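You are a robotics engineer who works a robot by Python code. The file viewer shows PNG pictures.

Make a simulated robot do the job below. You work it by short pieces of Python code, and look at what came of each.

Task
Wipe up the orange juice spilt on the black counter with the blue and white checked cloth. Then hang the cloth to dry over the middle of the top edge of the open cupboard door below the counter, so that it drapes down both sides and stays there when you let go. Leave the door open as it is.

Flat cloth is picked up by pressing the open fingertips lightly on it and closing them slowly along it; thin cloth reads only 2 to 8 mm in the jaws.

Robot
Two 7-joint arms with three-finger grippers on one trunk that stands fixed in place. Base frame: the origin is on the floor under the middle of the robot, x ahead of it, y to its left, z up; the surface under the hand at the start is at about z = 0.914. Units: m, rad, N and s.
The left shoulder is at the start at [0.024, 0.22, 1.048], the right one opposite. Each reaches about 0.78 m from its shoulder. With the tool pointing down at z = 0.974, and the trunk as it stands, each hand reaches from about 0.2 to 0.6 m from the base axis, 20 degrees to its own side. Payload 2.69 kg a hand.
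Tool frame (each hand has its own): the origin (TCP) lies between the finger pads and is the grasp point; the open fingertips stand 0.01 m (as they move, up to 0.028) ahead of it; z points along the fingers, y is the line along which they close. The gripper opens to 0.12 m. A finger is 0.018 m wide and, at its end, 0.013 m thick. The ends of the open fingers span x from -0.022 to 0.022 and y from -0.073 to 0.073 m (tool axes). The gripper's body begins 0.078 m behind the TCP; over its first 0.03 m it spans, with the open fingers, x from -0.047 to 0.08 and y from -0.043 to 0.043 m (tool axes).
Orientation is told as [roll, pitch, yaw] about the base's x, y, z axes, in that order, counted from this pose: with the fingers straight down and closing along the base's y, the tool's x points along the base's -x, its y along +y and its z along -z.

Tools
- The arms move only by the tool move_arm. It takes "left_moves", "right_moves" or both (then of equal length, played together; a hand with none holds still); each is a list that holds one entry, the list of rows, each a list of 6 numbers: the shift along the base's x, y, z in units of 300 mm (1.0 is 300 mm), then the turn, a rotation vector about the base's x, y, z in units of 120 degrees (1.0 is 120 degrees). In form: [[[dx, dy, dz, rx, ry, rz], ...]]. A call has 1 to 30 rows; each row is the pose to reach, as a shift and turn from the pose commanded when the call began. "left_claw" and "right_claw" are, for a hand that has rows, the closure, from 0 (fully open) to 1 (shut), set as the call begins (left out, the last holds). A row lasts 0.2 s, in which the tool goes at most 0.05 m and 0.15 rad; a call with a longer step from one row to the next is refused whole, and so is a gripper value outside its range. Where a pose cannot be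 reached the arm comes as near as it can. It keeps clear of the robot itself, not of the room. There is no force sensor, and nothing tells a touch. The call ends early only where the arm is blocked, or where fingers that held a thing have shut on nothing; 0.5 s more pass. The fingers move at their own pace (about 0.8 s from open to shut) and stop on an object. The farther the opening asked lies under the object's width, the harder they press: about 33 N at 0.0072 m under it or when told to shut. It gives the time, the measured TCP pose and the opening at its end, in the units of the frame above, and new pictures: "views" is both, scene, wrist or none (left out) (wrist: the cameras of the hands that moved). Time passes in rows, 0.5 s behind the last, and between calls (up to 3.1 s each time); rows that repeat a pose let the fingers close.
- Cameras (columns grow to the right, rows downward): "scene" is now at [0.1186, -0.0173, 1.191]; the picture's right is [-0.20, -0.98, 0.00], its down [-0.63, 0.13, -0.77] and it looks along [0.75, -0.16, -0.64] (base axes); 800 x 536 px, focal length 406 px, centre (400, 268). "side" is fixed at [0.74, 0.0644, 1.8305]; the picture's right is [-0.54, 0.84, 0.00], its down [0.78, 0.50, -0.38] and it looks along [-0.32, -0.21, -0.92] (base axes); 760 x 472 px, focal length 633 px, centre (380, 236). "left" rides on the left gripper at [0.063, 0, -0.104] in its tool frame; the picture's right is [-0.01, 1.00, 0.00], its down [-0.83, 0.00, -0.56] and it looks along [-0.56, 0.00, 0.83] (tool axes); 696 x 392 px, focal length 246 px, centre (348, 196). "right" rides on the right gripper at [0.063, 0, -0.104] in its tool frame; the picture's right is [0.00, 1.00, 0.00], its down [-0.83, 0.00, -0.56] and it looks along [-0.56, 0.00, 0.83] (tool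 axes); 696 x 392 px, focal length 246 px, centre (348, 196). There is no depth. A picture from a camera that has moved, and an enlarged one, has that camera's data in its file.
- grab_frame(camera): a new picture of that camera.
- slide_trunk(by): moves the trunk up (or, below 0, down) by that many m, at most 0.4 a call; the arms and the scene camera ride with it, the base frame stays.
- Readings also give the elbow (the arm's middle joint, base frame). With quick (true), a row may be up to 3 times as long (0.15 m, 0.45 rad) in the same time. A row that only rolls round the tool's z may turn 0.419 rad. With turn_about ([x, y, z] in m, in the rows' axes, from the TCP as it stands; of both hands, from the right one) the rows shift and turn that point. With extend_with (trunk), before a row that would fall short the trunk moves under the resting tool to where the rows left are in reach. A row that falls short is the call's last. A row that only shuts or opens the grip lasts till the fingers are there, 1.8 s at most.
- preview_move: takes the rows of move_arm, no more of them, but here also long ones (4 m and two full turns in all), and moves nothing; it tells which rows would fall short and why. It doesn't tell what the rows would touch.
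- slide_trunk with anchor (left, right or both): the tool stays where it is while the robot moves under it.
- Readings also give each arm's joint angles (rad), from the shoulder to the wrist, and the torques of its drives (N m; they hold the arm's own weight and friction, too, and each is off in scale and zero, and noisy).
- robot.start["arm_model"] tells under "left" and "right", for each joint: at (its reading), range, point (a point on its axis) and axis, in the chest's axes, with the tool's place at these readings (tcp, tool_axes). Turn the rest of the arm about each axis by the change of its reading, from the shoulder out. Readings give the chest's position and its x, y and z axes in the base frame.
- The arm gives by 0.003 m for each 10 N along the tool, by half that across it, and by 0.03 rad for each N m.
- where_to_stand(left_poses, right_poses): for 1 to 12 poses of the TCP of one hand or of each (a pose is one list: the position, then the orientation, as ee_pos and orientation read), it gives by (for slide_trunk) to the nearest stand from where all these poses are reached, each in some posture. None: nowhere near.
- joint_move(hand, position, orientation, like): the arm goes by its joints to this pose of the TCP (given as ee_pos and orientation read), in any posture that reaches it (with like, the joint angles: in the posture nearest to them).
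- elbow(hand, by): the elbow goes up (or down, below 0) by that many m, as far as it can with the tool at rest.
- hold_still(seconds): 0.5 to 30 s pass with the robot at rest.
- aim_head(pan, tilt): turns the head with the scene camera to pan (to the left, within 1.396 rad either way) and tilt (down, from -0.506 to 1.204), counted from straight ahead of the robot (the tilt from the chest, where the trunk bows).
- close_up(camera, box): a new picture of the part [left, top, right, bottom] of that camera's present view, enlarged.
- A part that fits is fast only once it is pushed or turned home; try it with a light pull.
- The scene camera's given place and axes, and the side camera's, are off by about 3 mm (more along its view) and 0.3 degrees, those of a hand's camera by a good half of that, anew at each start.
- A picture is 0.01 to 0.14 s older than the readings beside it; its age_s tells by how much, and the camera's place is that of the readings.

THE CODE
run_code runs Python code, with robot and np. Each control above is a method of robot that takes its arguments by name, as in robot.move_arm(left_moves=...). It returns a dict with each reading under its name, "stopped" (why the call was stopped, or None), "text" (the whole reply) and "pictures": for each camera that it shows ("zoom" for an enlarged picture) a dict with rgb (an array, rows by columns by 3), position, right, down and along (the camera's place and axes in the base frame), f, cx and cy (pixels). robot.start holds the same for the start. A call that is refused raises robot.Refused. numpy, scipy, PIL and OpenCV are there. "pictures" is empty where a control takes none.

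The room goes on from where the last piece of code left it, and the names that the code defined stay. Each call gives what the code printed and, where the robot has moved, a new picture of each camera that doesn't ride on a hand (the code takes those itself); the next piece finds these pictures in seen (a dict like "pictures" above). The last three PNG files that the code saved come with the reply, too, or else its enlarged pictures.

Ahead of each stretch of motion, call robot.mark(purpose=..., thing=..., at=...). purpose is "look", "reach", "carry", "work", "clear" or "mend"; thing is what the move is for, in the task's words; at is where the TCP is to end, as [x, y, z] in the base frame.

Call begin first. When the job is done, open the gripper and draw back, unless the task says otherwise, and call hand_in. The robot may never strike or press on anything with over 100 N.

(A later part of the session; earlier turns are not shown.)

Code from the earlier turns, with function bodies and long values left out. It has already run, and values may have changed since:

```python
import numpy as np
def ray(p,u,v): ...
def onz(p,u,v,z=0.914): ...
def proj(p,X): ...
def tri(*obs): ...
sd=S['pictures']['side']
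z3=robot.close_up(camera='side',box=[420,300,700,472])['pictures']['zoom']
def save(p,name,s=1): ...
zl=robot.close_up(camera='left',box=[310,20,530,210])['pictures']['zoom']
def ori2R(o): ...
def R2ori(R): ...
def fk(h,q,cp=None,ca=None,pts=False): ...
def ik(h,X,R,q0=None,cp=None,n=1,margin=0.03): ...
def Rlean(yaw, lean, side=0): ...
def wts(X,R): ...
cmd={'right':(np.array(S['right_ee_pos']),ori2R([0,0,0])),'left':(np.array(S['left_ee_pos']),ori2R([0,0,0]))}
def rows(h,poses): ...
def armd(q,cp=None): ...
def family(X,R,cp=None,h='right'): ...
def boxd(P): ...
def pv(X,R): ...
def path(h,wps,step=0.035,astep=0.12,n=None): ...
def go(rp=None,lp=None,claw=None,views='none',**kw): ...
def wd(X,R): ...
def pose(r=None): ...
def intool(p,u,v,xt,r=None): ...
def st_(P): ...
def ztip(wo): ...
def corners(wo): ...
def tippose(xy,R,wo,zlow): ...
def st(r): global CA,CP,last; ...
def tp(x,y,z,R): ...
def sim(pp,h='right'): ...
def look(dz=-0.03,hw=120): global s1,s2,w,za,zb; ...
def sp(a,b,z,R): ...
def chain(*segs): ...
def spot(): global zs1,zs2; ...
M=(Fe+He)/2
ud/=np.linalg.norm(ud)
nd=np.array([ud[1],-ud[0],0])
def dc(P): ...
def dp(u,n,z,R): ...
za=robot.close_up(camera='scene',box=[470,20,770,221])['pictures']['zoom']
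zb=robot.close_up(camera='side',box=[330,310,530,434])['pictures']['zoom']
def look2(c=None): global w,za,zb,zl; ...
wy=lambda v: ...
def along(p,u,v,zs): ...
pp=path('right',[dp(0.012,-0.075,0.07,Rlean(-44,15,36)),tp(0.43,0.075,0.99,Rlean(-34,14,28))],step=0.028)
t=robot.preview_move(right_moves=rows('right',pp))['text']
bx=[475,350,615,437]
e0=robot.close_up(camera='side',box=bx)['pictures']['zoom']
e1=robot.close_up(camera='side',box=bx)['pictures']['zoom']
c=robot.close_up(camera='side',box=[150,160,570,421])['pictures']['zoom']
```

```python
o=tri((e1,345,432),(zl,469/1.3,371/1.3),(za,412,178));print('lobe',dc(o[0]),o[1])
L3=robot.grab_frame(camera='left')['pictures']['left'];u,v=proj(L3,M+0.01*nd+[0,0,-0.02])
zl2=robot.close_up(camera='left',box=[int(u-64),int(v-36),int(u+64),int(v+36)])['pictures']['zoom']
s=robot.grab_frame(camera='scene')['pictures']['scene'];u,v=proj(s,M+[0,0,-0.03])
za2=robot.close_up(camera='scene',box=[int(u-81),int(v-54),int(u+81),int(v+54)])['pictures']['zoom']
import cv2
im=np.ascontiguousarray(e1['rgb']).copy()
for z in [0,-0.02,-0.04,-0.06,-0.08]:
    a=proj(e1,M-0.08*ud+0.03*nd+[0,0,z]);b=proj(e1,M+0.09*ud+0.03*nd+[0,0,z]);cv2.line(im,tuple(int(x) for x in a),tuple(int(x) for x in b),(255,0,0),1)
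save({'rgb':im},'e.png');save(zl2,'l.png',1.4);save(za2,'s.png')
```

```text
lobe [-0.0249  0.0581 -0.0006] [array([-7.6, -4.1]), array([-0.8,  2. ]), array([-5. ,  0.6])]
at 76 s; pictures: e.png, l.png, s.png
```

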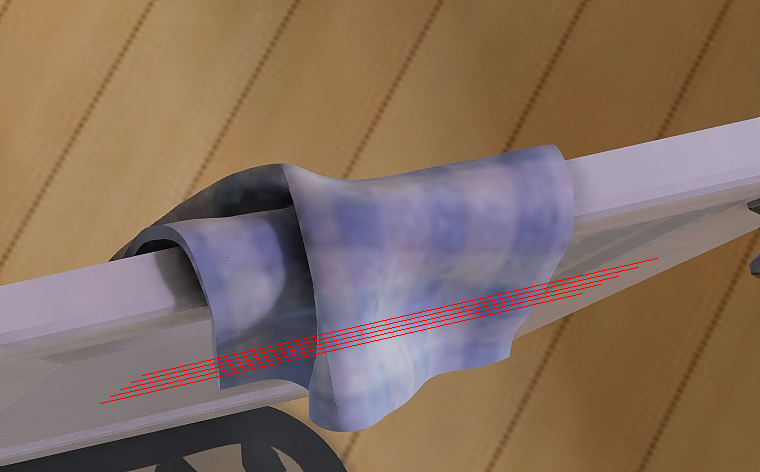

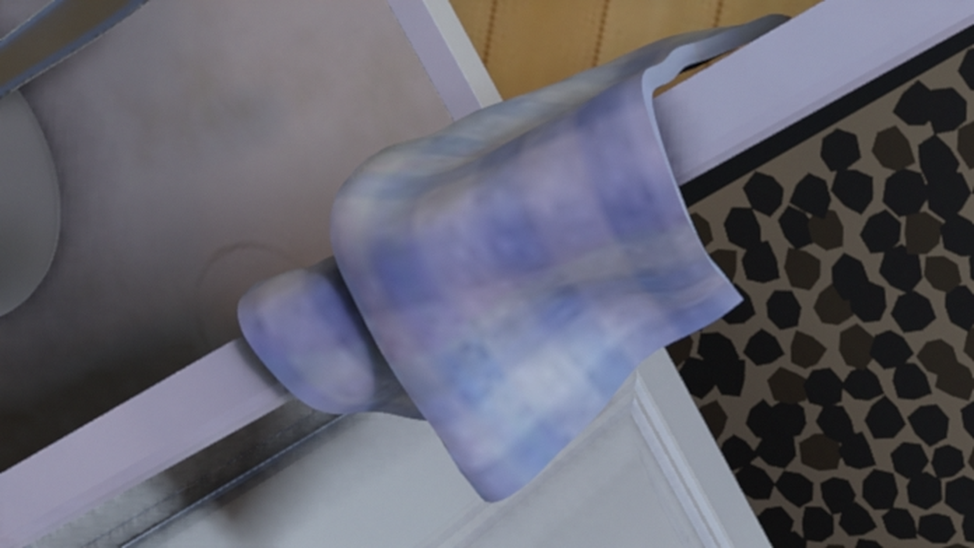

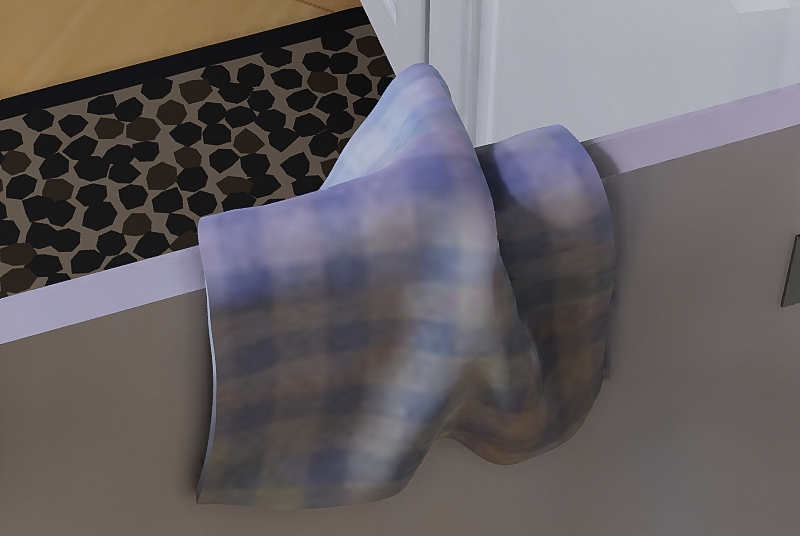

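```python
X,R=pose();print('right fingers',X+R@[0,0.075,0.01],X+R@[0,0.085,-0.03])
def lpose(): return np.array(last['left_ee_pos']),ori2R(last['left_orientation'])
def lt(u,n,z,R): return M+u*ud+n*nd+[0,0,z]-R[:,2]*0.027,R
print(cmd['left'][0],lpose()[0])
cmd['left']=(np.array([0.354,0.3775,1.086]),cmd['left'][1])
Rl=Rlean(45,-4,0)
lp=path('left',[lt(0.01,0.045,0.14,Rlean(40,-3,-3)),lt(-0.018,0.04,0.05,Rl)],step=0.028)
ext=[lt(-0.018,0.04,-0.008,Rl),lt(-0.018,0.052,-0.05,Rl)]
sim(lp+ext,'left');print([np.round(X-0.22*R[:,2],3) for X,R in lp[-5:]]);print(robot.preview_move(left_moves=rows('left',lp+ext))['text'])
```

```text
right fingers [0.4713 0.1134 1.0416] [0.4581 0.1109 1.0806]
[0.3547 0.3765 1.0879] [0.3547 0.3773 1.0857]
[ 2.8   0.99  0.8   1.48 -0.95 -1.72  0.72] 0.0 [0.1117 0.4519 1.2136] 
[ 2.75  0.94  0.78  1.5  -0.93 -1.64  0.78] 0.0 [0.1251 0.443  1.2174] 
[ 2.7   0.89  0.75  1.5  -0.92 -1.56  0.83] 0.0 [0.1392 0.4331 1.2201] 
[ 2.65  0.83  0.73  1.5  -0.9  -1.48  0.88] 0.0 [0.1537 0.4223 1.2217] 
[ 2.59  0.78  0.71  1.49 -0.89 -1.4   0.93] 0.0 [0.1686 0.4106 1.2218] 
[ 2.54  0.72  0.68  1.48 -0.87 -1.33  0.97] 0.0 [0.1836 0.3983 1.2203] 
[ 2.49  0.66  0.66  1.46 -0.85 -1.27  1.02] 0.0 [0.1983 0.3853 1.2172] 
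[ 2.44  0.61  0.63  1.44 -0.83 -1.2   1.05] 0.0 [0.2127 0.3719 1.2123] 
[ 2.39  0.55  0.61  1.41 -0.81 -1.14  1.09] 0.0 [0.2265 0.3583 1.2057] 
[ 2.32  0.51  0.6   1.38 -0.8  -1.1   1.13] 0.0 [0.2398 0.3472 1.194 ] 
[ 2.25  0.47  0.6   1.33 -0.8  -1.07  1.15] 0.0 [0.2528 0.3359 1.1794] 
[ 2.17  0.42  0.6   1.27 -0.79 -1.05  1.17] 0.0 [0.2646 0.3249 1.1624] 
[ 2.09  0.38  0.6   1.21 -0.79 -1.03  1.19] 0.0 [0.2749 0.314  1.1434] 
[ 1.95  0.35  0.59  1.14 -0.79 -0.94  1.16] 0.0 [0.2854 0.3052 1.1065] 
[ 1.81  0.32  0.61  0.97 -0.78 -0.93  1.09] 0.0 [0.2904 0.2967 1.0669] 
[array([0.466, 0.268, 1.118]), array([0.474, 0.258, 1.094]), array([0.483, 0.248, 1.068]), array([0.491, 0.24 , 1.041]), array([0.498, 0.232, 1.014])]
every row is in reach
at 76 s; pictures: scene, side
```

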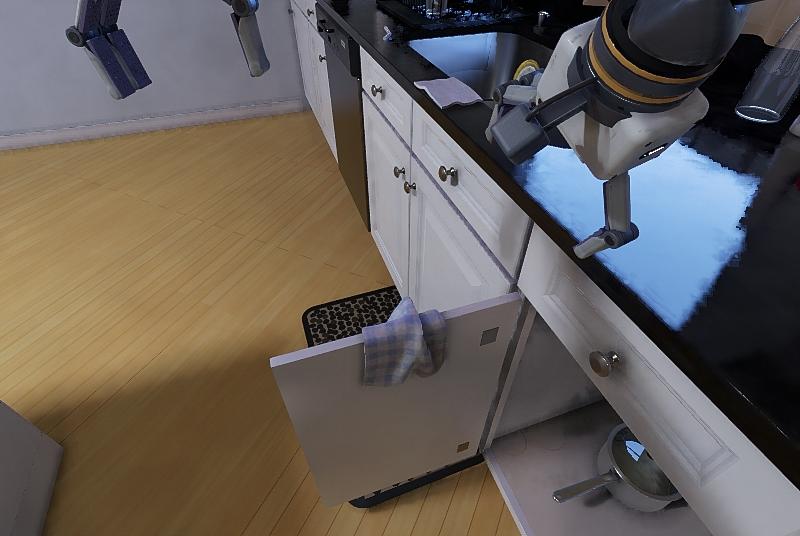

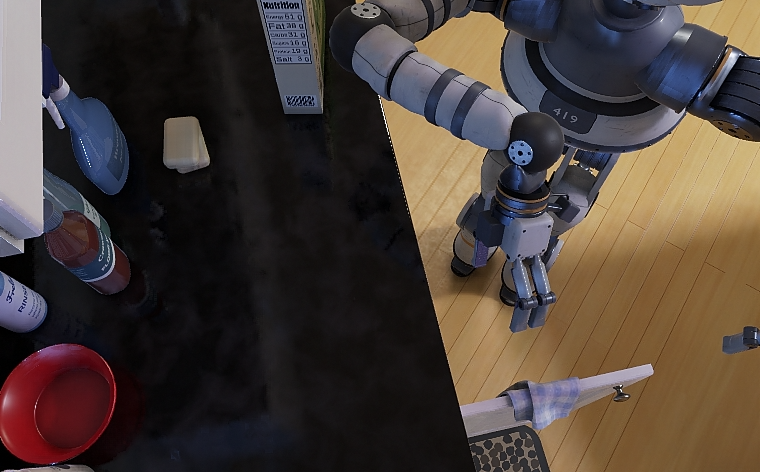

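```python
def lgo(lp,claw=None):
    kw={} if claw is None else {'left_claw':float(claw)}
    r=robot.move_arm(left_moves=rows('left',lp),**kw);cmd['left']=lp[-1];st(r)
    X,R=lpose();print('left tip',dc(X+R[:,2]*0.027),'opening',r['left_opening'],'err',1000*(X-lp[-1][0]),r['left_joint angles']);return r
def look3():
    global za2,wl,zl2
    s=robot.grab_frame(camera='scene')['pictures']['scene'];u,v=proj(s,M+[0,0,-0.005])
    za2=robot.close_up(camera='scene',box=[int(u-99),int(v-66),int(u+99),int(v+66)])['pictures']['zoom']
    wl=robot.grab_frame(camera='left')['pictures']['left'];save(za2,'s.png');save(wl,'l.png',1.5)
robot.mark(purpose='mend',thing='blue and white checked cloth',at=[float(a) for a in ext[0][0]])
r=lgo(lp,claw=0.58);look3()
```

```text
{'time_s': 79.3, 'stopped': None, 'right_ee_pos': [0.4301, 0.0571, 1.0161], 'right_orientation': [0.502, -0.214, -0.712], 'right_opening': 0.1201, 'right_joint angles': [2.053, 0.23, 1.672, 1.693, -1.702, -1.407, 2.164], 'right_joint torques': [19.53, 1.58, 5.68, -3.2, -0.84, 0.26, -0.11], 'right_elbow': [0.2827, -0.2604, 1.1602], 'left_ee_pos': [0.4877, 0.2206, 0.7948], 'chest position': [-0.0117, -0.0006, 1.0721]} box 0.088
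left tip [-0.0193  0.04    0.0507] opening 0.0508 err [ 0.9488 -0.8974  0.741 ] [2.044, 0.433, 0.728, 1.199, -0.906, -1.087, 1.237]
at 79 s; pictures: scene, side, s.png, l.png
```

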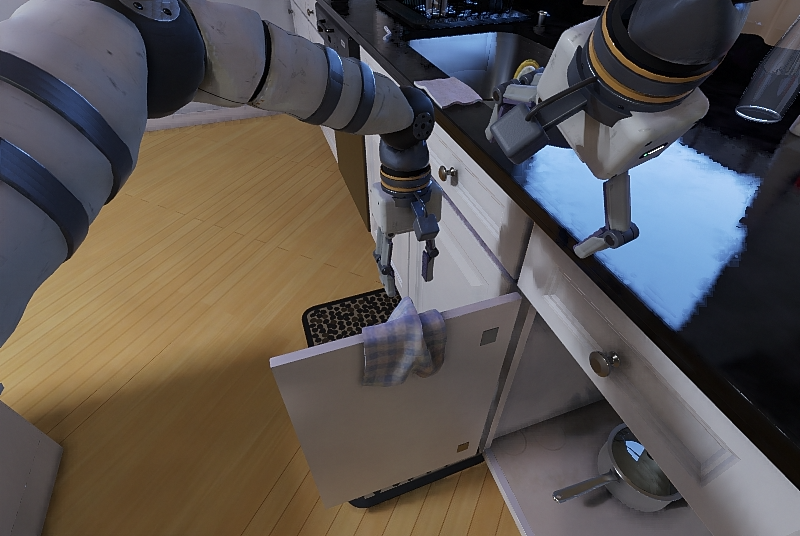

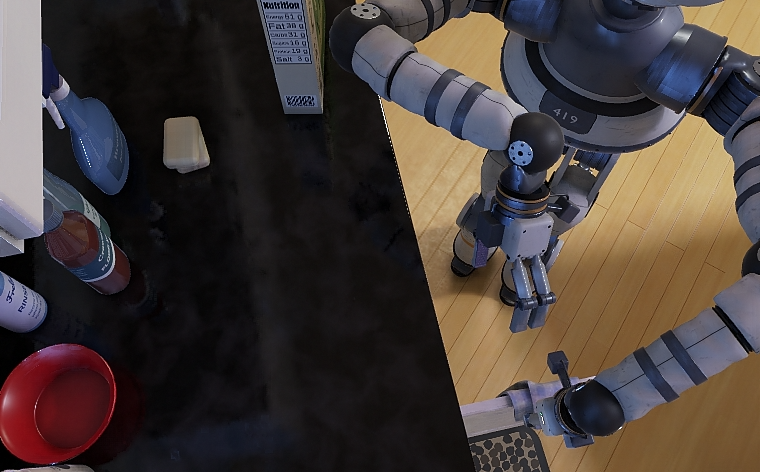

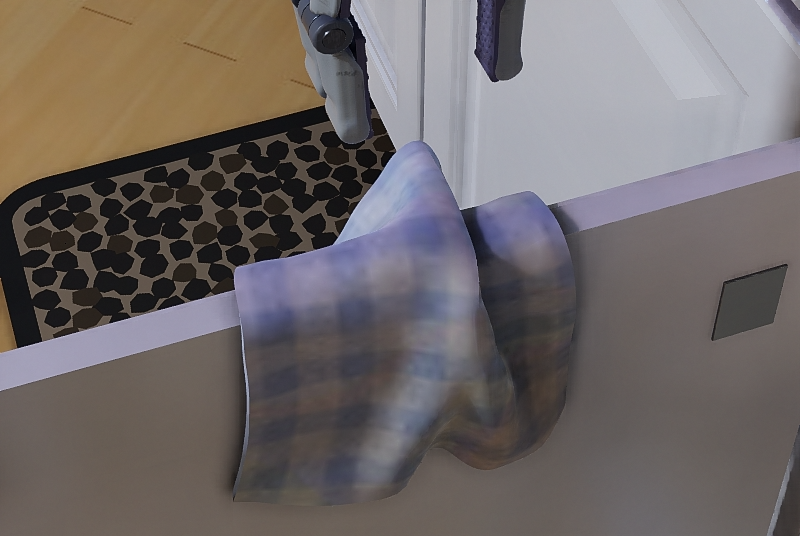

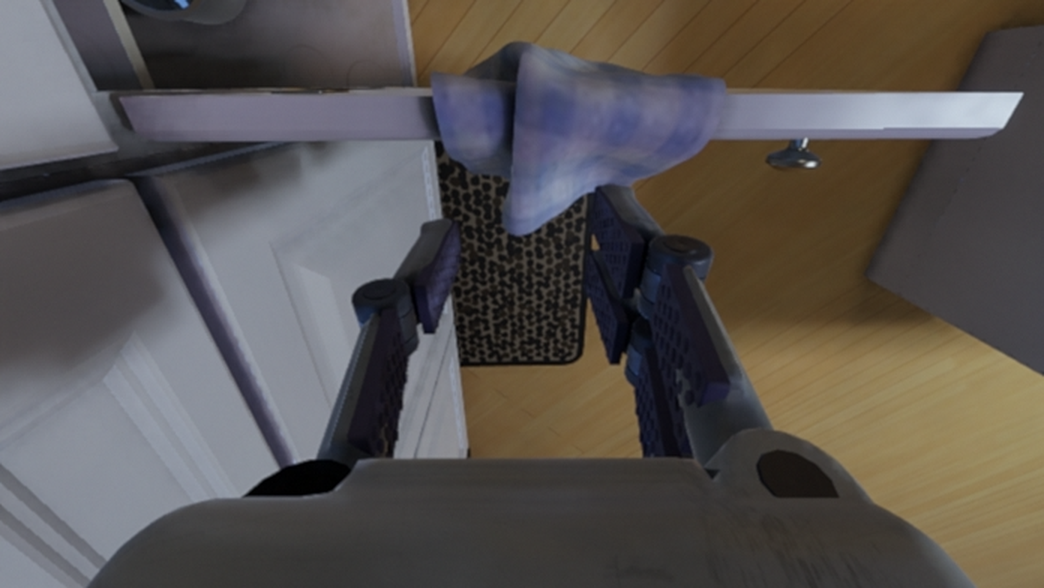

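```python
nf=dc(onz(wl,850/1.5,139/1.5,M[2]-0.003));print(nf,dc(onz(wl,850/1.5,91/1.5,M[2])))
o=tri((wl,520/1.5,235/1.5),(za2,418,141),(e1,335,432));print(dc(o[0]),o[1])
ng=max(0.04,nf[1]+0.029)
r=lgo(path('left',[lt(-0.018,ng,-0.009,Rl)],n=5));look3()
```

```text
[ 0.1354  0.0093 -0.003 ] [ 0.1245 -0.0106  0.    ]
[-0.0247  0.0573 -0.0009] [array([-5.5,  2.5]), array([-7.4,  3.9]), array([ 2.2, -6.6])]
{'time_s': 80.7, 'stopped': None, 'right_ee_pos': [0.4303, 0.057, 1.0157], 'right_orientation': [0.503, -0.21, -0.712], 'right_opening': 0.1201, 'right_joint angles': [2.051, 0.23, 1.67, 1.693, -1.702, -1.407, 2.164], 'right_joint torques': [20.67, 1.1, 5.92, -2.63, -0.86, 0.23, -0.06], 'right_elbow': [0.2827, -0.2604, 1.1602], 'left_ee_pos': [0.4866, 0.2206, 0.7366], 'chest position': [-0.0115, -0.0006, 1.0721]} box 0.088
left tip [-0.0185  0.0393 -0.0075] opening 0.0508 err [-0.1512 -0.8974  1.541 ] [1.923, 0.394, 0.696, 1.14, -0.909, -0.984, 1.22]
at 81 s; pictures: scene, side, s.png, l.png
```

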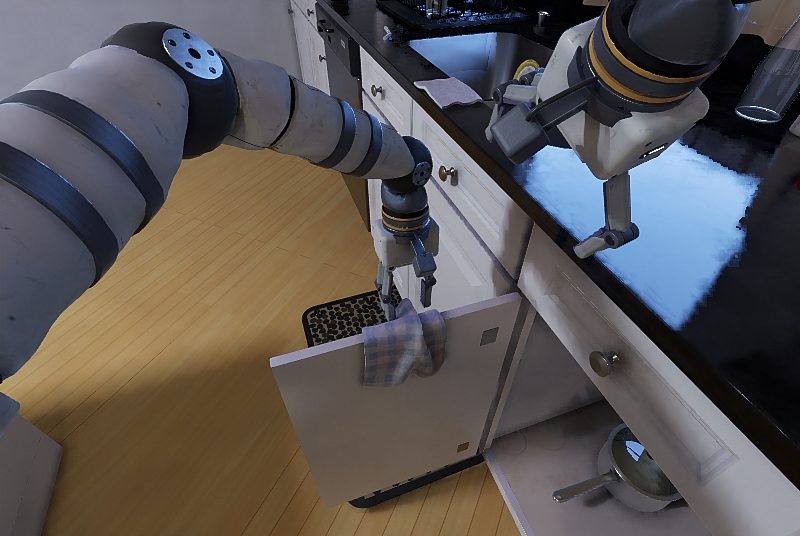

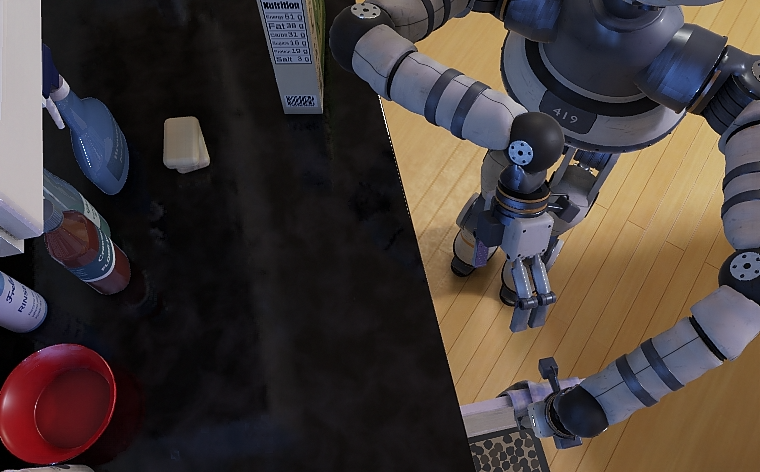

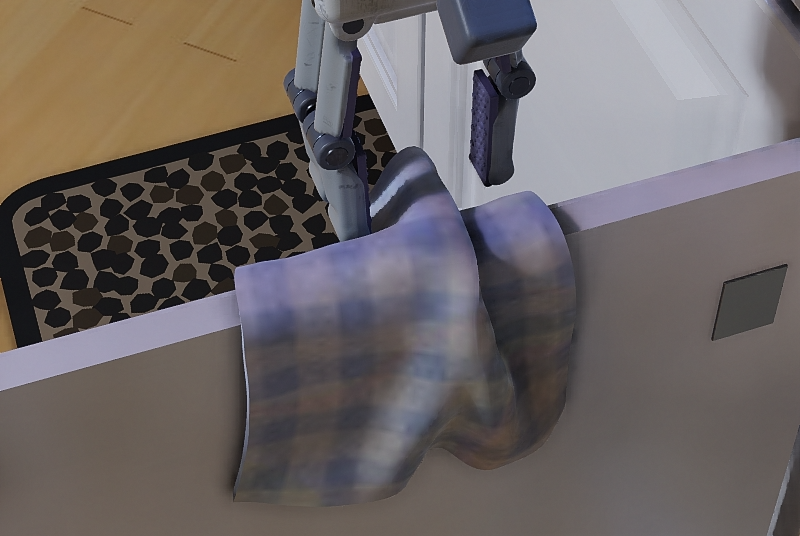

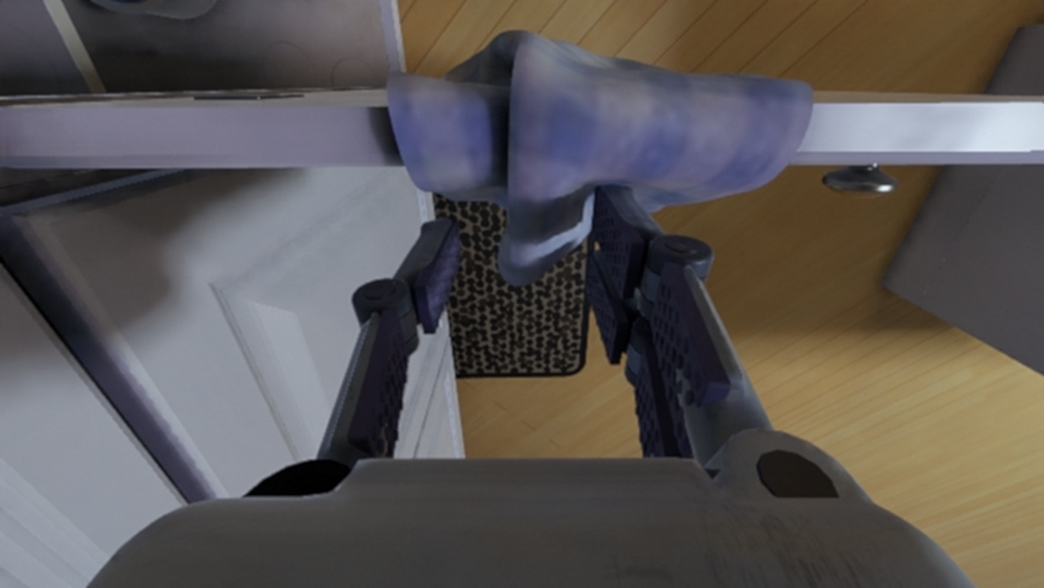

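```python
r=lgo(path('left',[lt(-0.022,0.042,-0.016,Rl)],n=4),claw=1);look3();save(wl,'l0.png',1.5)
if 0.002<r['left_opening']<0.009:
    lp=path('left',[lt(-0.022,0.058,-0.026,Rl),lt(-0.022,0.054,-0.048,Rl)],step=0.007)
    robot.mark(purpose='mend',thing='blue and white checked cloth',at=[float(a) for a in lp[-1][0]])
    r=lgo(lp);look3()
```

```text
{'time_s': 82.1, 'stopped': None, 'right_ee_pos': [0.4303, 0.057, 1.0157], 'right_orientation': [0.503, -0.21, -0.712], 'right_opening': 0.1201, 'right_joint angles': [2.051, 0.23, 1.67, 1.693, -1.702, -1.407, 2.164], 'right_joint torques': [20.49, 1.21, 5.8, -2.71, -0.88, 0.23, -0.08], 'right_elbow': [0.2827, -0.2604, 1.1602], 'left_ee_pos': [0.49, 0.2181, 0.7276], 'chest position': [-0.0116, -0.0007, 1.0721]} box 0.088
left tip [-0.0226  0.0398 -0.0165] opening 0.0054 err [-0.9955 -1.9883 -0.459 ] [1.892, 0.374, 0.703, 1.091, -0.899, -0.991, 1.201]
{'time_s': 83.8, 'stopped': None, 'right_ee_pos': [0.4293, 0.0561, 1.0165], 'right_orientation': [0.503, -0.21, -0.712], 'right_opening': 0.1201, 'right_joint angles': [2.049, 0.23, 1.67, 1.693, -1.702, -1.405, 2.164], 'right_joint torques': [20.75, 0.99, 5.92, -2.44, -0.88, 0.19, -0.03], 'right_elbow': [0.2827, -0.2604, 1.1602], 'left_ee_pos': [0.4987, 0.2284, 0.6962], 'chest position': [-0.0119, -0.0008, 1.0723]} box 0.088
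left tip [-0.0215  0.0533 -0.0479] opening 0.0054 err [-0.7706 -0.1838  0.141 ] [1.77, 0.358, 0.75, 0.946, -0.916, -0.997, 1.134]
at 84 s; pictures: scene, side, l0.png, s.png, l.png
```

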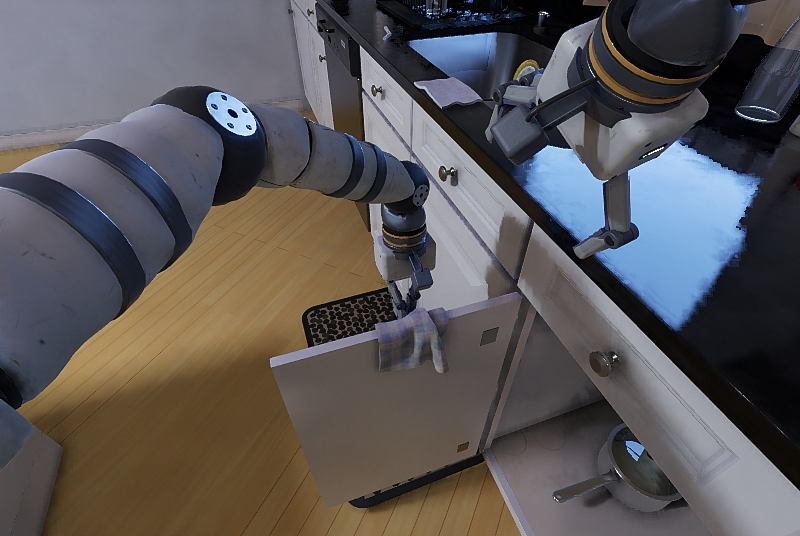

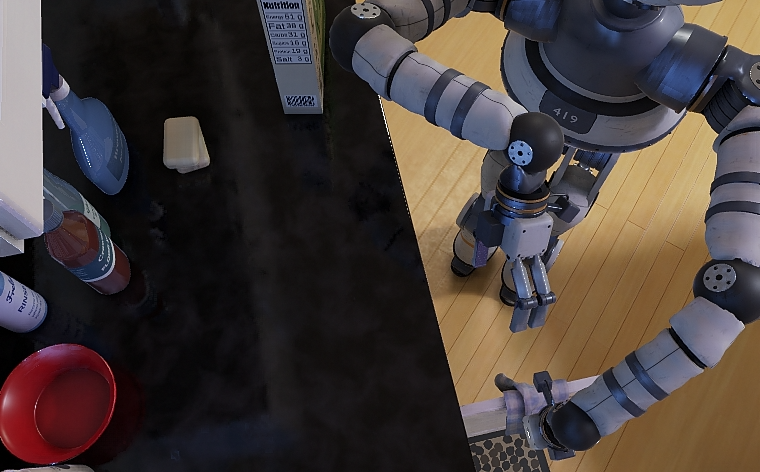

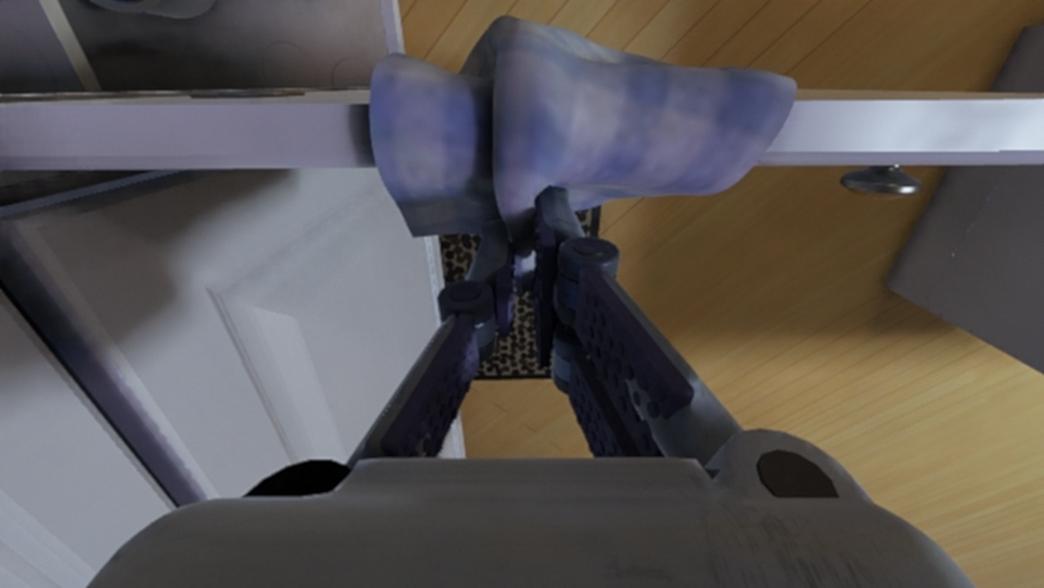

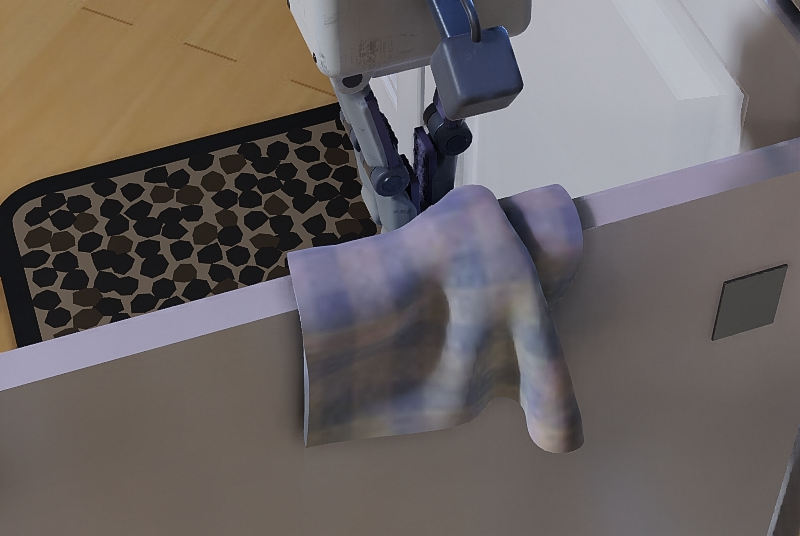

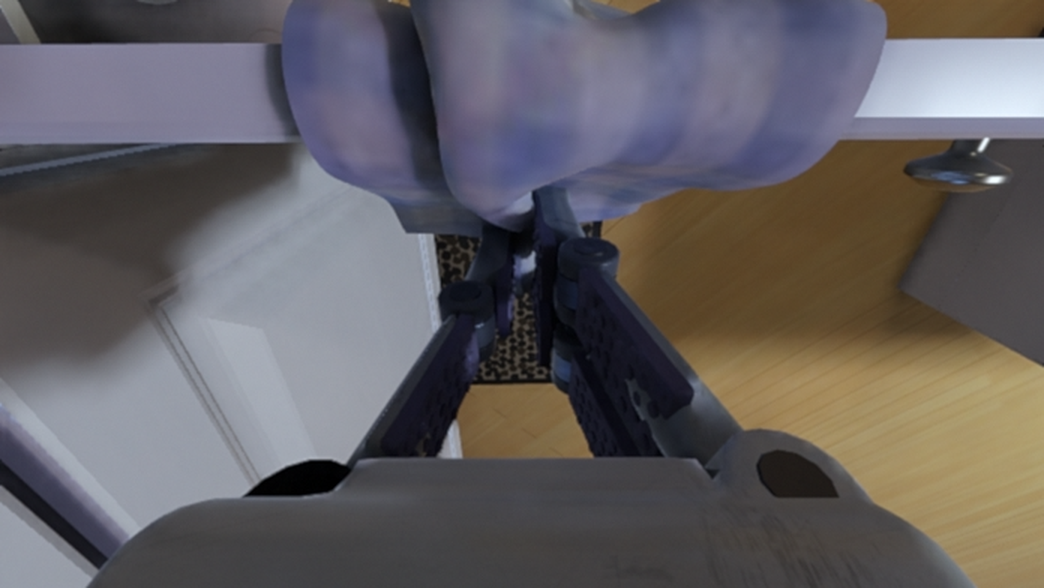

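```python
def onn(p,u,v,n):
    o,d=ray(p,u,v);return dc(o+d*(n-(o-M)@nd)/(d@nd))
print('A',onn(za2,306,446,-0.015),onn(za2,306,446,-0.025),'before',onn(za2,234,501,-0.013))
e2=robot.close_up(camera='side',box=bx)['pictures']['zoom']
o=tri((za2,555,450),(sd,499,375));print('near lobe',dc(o[0]),o[1])
print('ends',dc(onz(wl,283/1.5,90/1.5,M[2]+0.003)),dc(onz(wl,870/1.5,85/1.5,M[2]+0.003)))
```

```text
A [ 0.0451 -0.015  -0.0797] [ 0.0476 -0.025  -0.0637] before [ 0.0762 -0.013  -0.107 ]
near lobe [-0.0465 -0.0527 -0.0738] [array([-0.4, -0.1]), array([-0.1, -0. ])]
ends [-0.0704 -0.0012  0.003 ] [ 0.0463 -0.0015  0.003 ]
at 85 s; pictures: 405_zoom.png
```

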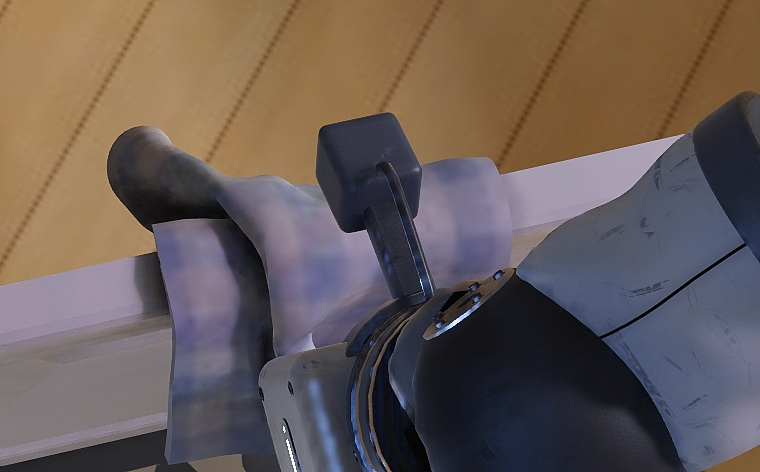

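```python
Rend=Rlean(25,-1,-6)
fin=(np.array([0.37,0.385,1.02]),Rend)
robot.mark(purpose='clear',thing='blue and white checked cloth',at=[float(a) for a in fin[0]])
r=lgo(path('left',[lt(-0.022,0.054,-0.049,Rl)],n=3),claw=0.62);look3();save(wl,'l0.png',1.5)
```

```text
{'time_s': 86.0, 'stopped': None, 'right_ee_pos': [0.4293, 0.0562, 1.0166], 'right_orientation': [0.503, -0.21, -0.712], 'right_opening': 0.1201, 'right_joint angles': [2.051, 0.23, 1.67, 1.693, -1.702, -1.405, 2.164], 'right_joint torques': [20.6, 1.39, 6.05, -2.7, -0.91, 0.19, -0.05], 'right_elbow': [0.2827, -0.2604, 1.1602], 'left_ee_pos': [0.4984, 0.2282, 0.6968], 'chest position': [-0.0117, -0.0007, 1.0723]} box 0.088
left tip [-0.0215  0.0529 -0.0473] opening 0.0451 err [-1.0706 -0.3838  1.741 ] [1.766, 0.356, 0.75, 0.942, -0.916, -0.995, 1.131]
at 86 s; pictures: scene, side, s.png, l.png, l0.png
```

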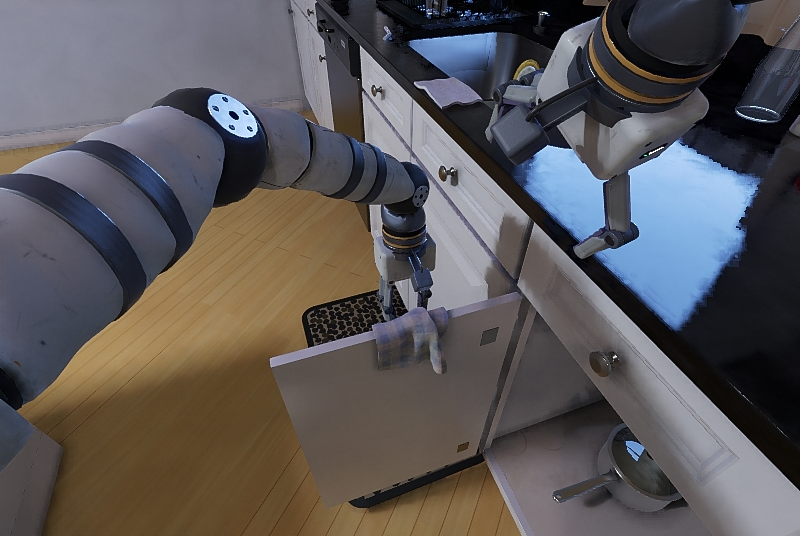

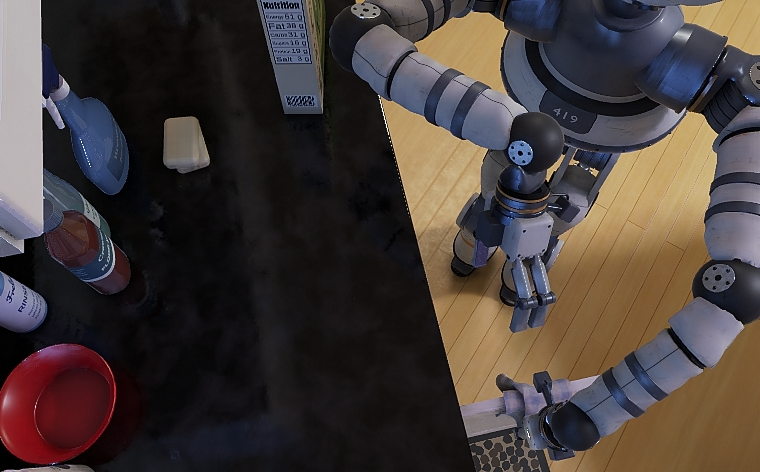

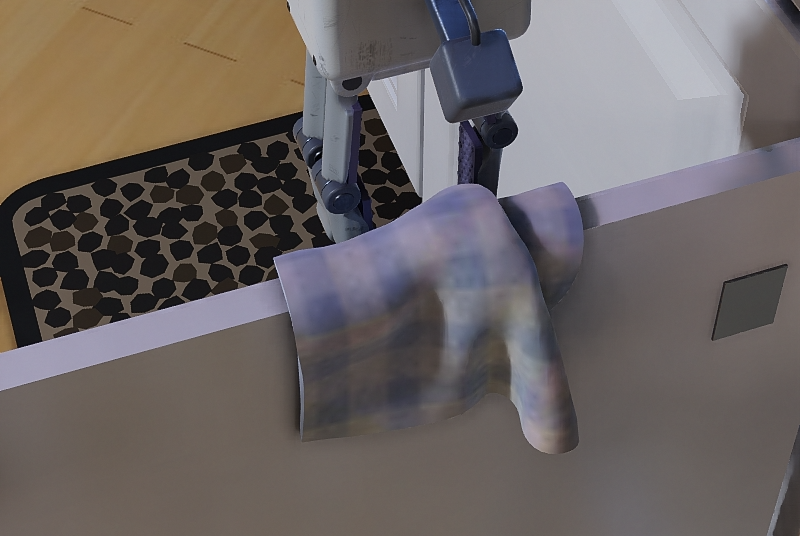

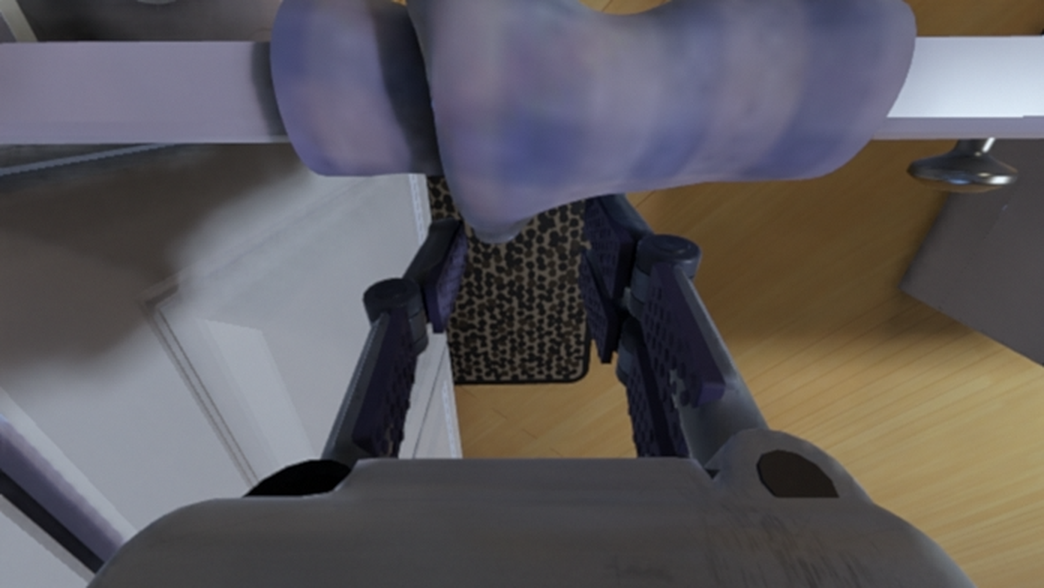

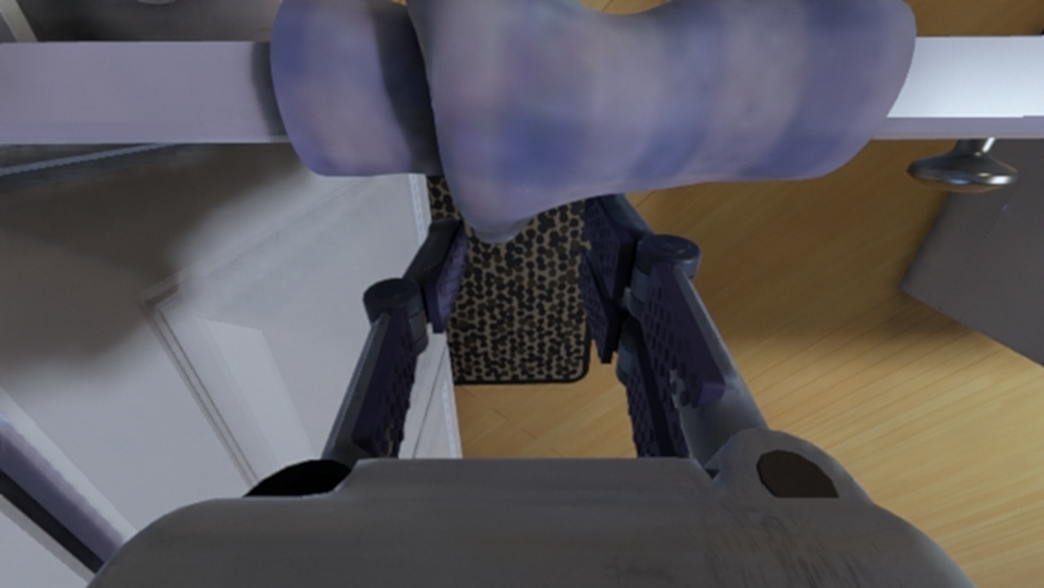

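```python
fin=(np.array([0.42,0.40,0.99]),Rlean(15,-4,-6))
lp=path('left',[lt(-0.02,0.085,-0.035,Rlean(45,0,0)),lt(0.005,0.105,0.06,Rlean(40,0,-1)),fin],step=0.025)
t=robot.preview_move(left_moves=rows('left',lp))['text'];print(t,[dc(X+R[:,2]*0.027) for X,R in lp[:5]])
if 'every row' in t:
    robot.mark(purpose='clear',thing='blue and white checked cloth',at=[float(a) for a in fin[0]])
    r=lgo(lp,claw=0);look3()
    e1=robot.close_up(camera='side',box=[470,355,620,448])['pictures']['zoom'];save(e1,'e.png')
    u,v=proj(wl,M+0.01*nd+[0,0,-0.03]);v=max(v,45)
    zl2=robot.close_up(camera='left',box=[int(u-80),int(v-45),int(u+80),int(v+45)])['pictures']['zoom'];save(zl2,'l.png')
```

```text
every row is in reach [array([-0.0217,  0.0805, -0.039 ]), array([-0.015 ,  0.0899, -0.0231]), array([-0.0091,  0.095 ,  0.0001]), array([-0.0037,  0.0989,  0.0266]), array([0.0025, 0.1032, 0.052 ])]
{'time_s': 90.2, 'stopped': None, 'right_ee_pos': [0.4295, 0.0561, 1.0164], 'right_orientation': [0.503, -0.21, -0.712], 'right_opening': 0.1201, 'right_joint angles': [2.051, 0.23, 1.67, 1.693, -1.702, -1.405, 2.164], 'right_joint torques': [21.38, 0.57, 5.85, -2.79, -0.83, 0.16, -0.04], 'right_elbow': [0.2827, -0.2604, 1.1602], 'left_ee_pos': [0.4208, 0.3991, 0.9924], 'chest position': [-0.0114, -0.0007, 1.0721]} box 0.088
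left tip [0.1526 0.1179 0.2485] opening 0.1198 err [ 0.8 -0.9  2.4] [2.529, 0.908, 0.745, 1.234, -0.967, -1.611, 0.4]
at 90 s; pictures: scene, side, s.png, e.png, l.png
```

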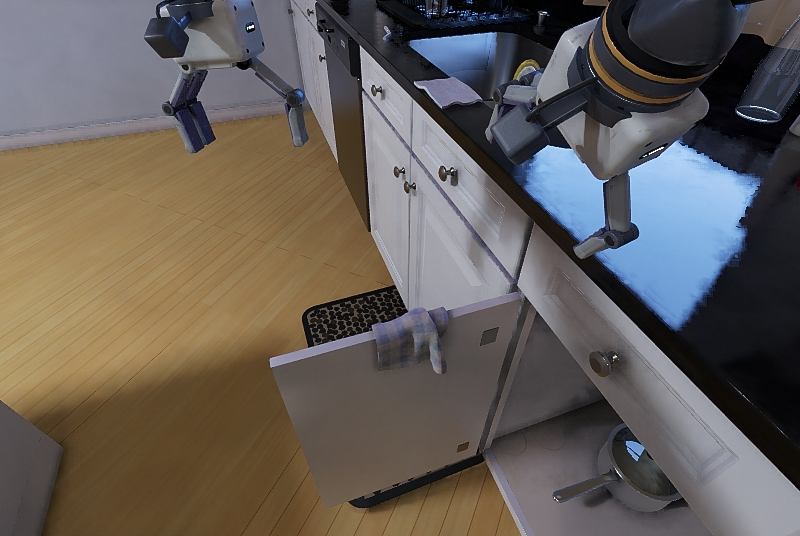

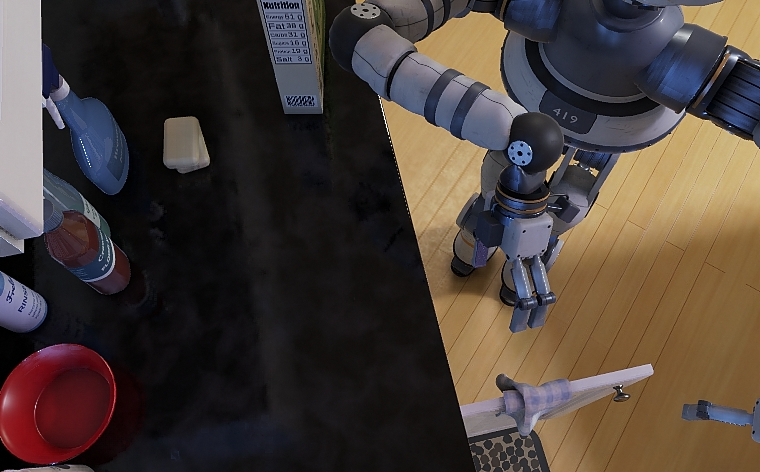

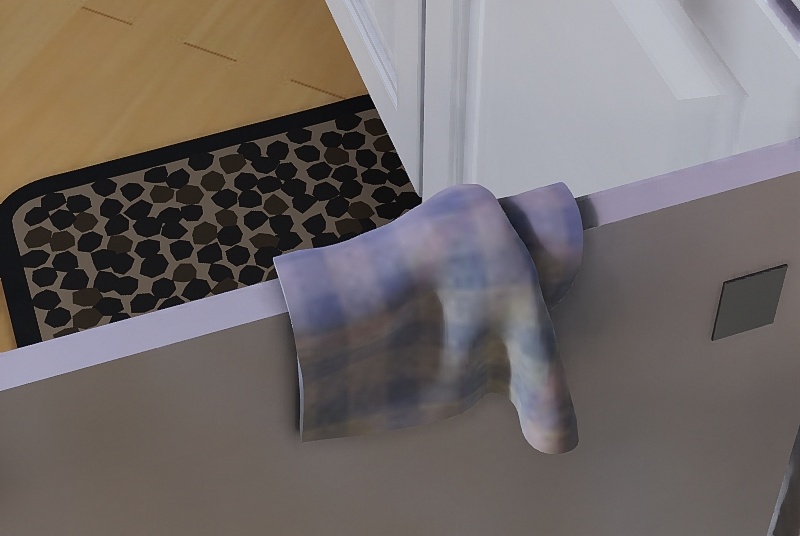

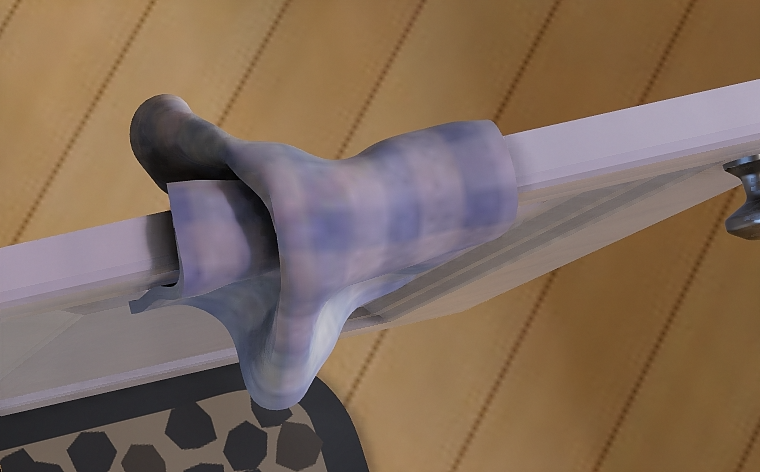

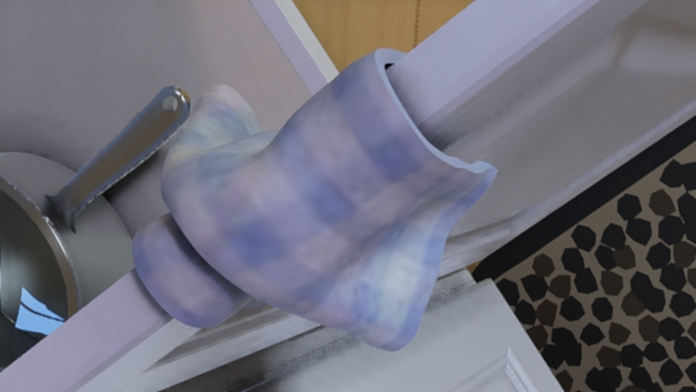

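```python
o=tri((e1,275,408),(zl2,398,350));print('far lobe',dc(o[0]),o[1])
print('B',onn(zl2,497,170,0.014),'A',onn(za2,302,441,-0.015),'ends',dc(onz(e1,513,160,M[2])),dc(onz(e1,178,235,M[2])))
e3=robot.close_up(camera='side',box=[470,355,620,448])['pictures']['zoom']
d3=robot.close_up(camera='side',box=[420,300,700,472])['pictures']['zoom']
s2=robot.grab_frame(camera='side')['pictures']['side']
save(e3,'e.png');save({'rgb':np.vstack([z3['rgb'],d3['rgb']])},'d.png');save({'rgb':np.vstack([sd['rgb'],s2['rgb']])},'c.png')
```

```text
far lobe [-0.0358  0.0604 -0.0592] [array([-0.6, -2.5]), array([1.4, 1.9])]
B [ 0.0082  0.014  -0.1622] A [ 0.0464 -0.015  -0.0753] ends [ 0.0543  0.003  -0.    ] [-0.065   0.0029  0.    ]
at 90 s; pictures: e.png, d.png, c.png
```

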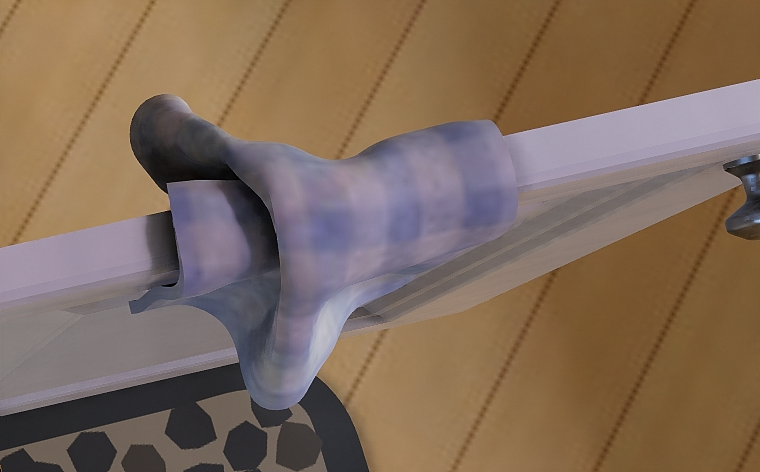

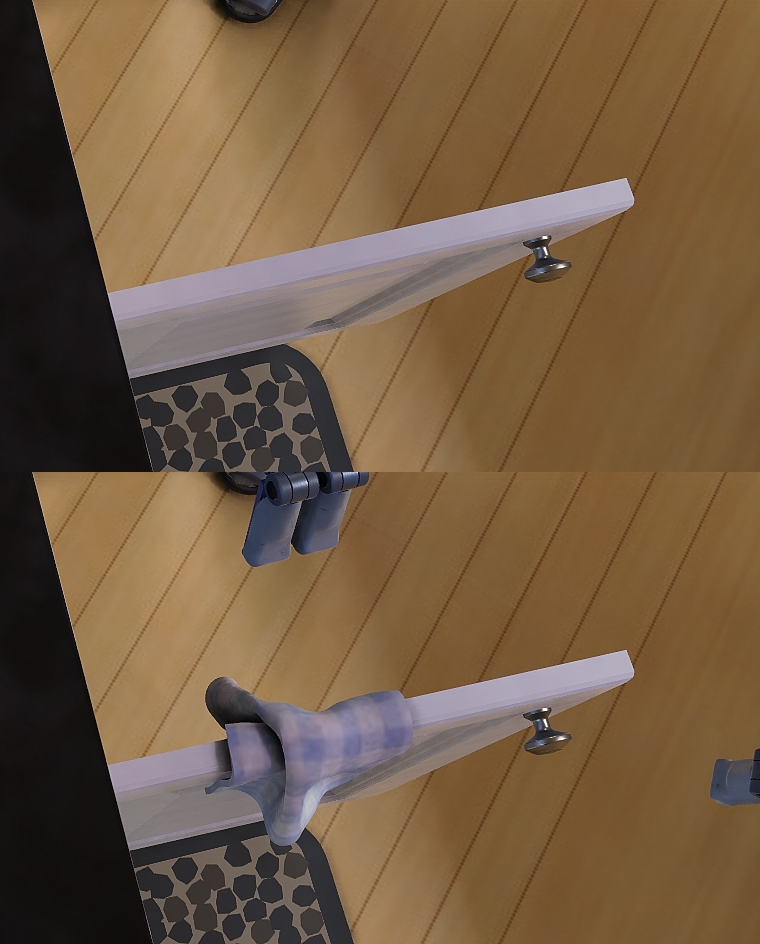

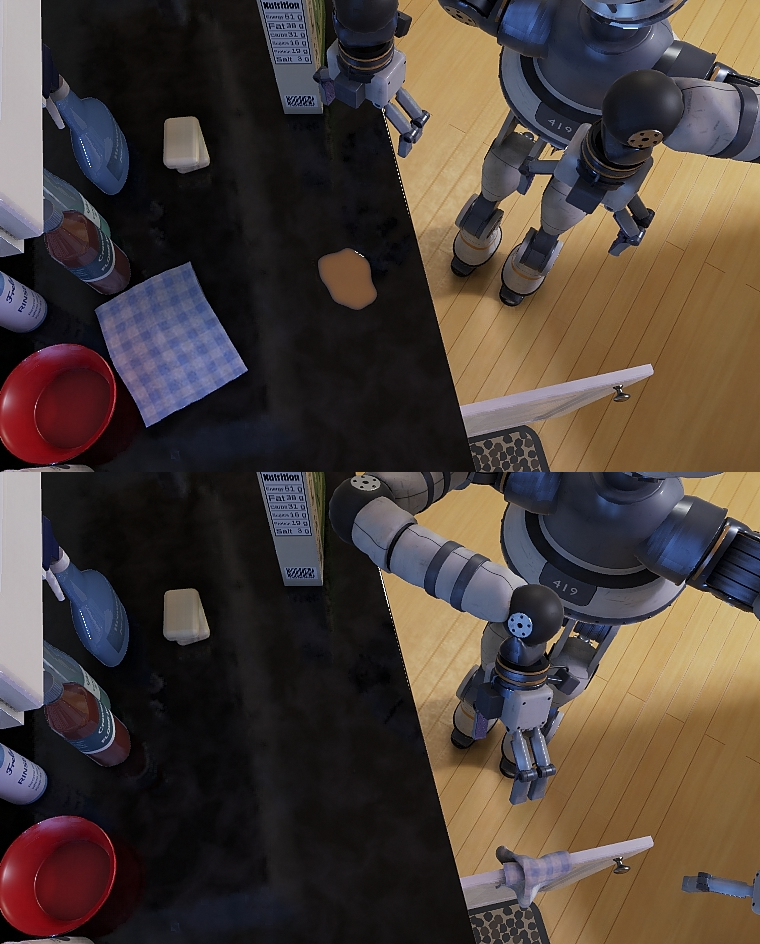

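Request:
hand_in()

```text
Handed in.
```

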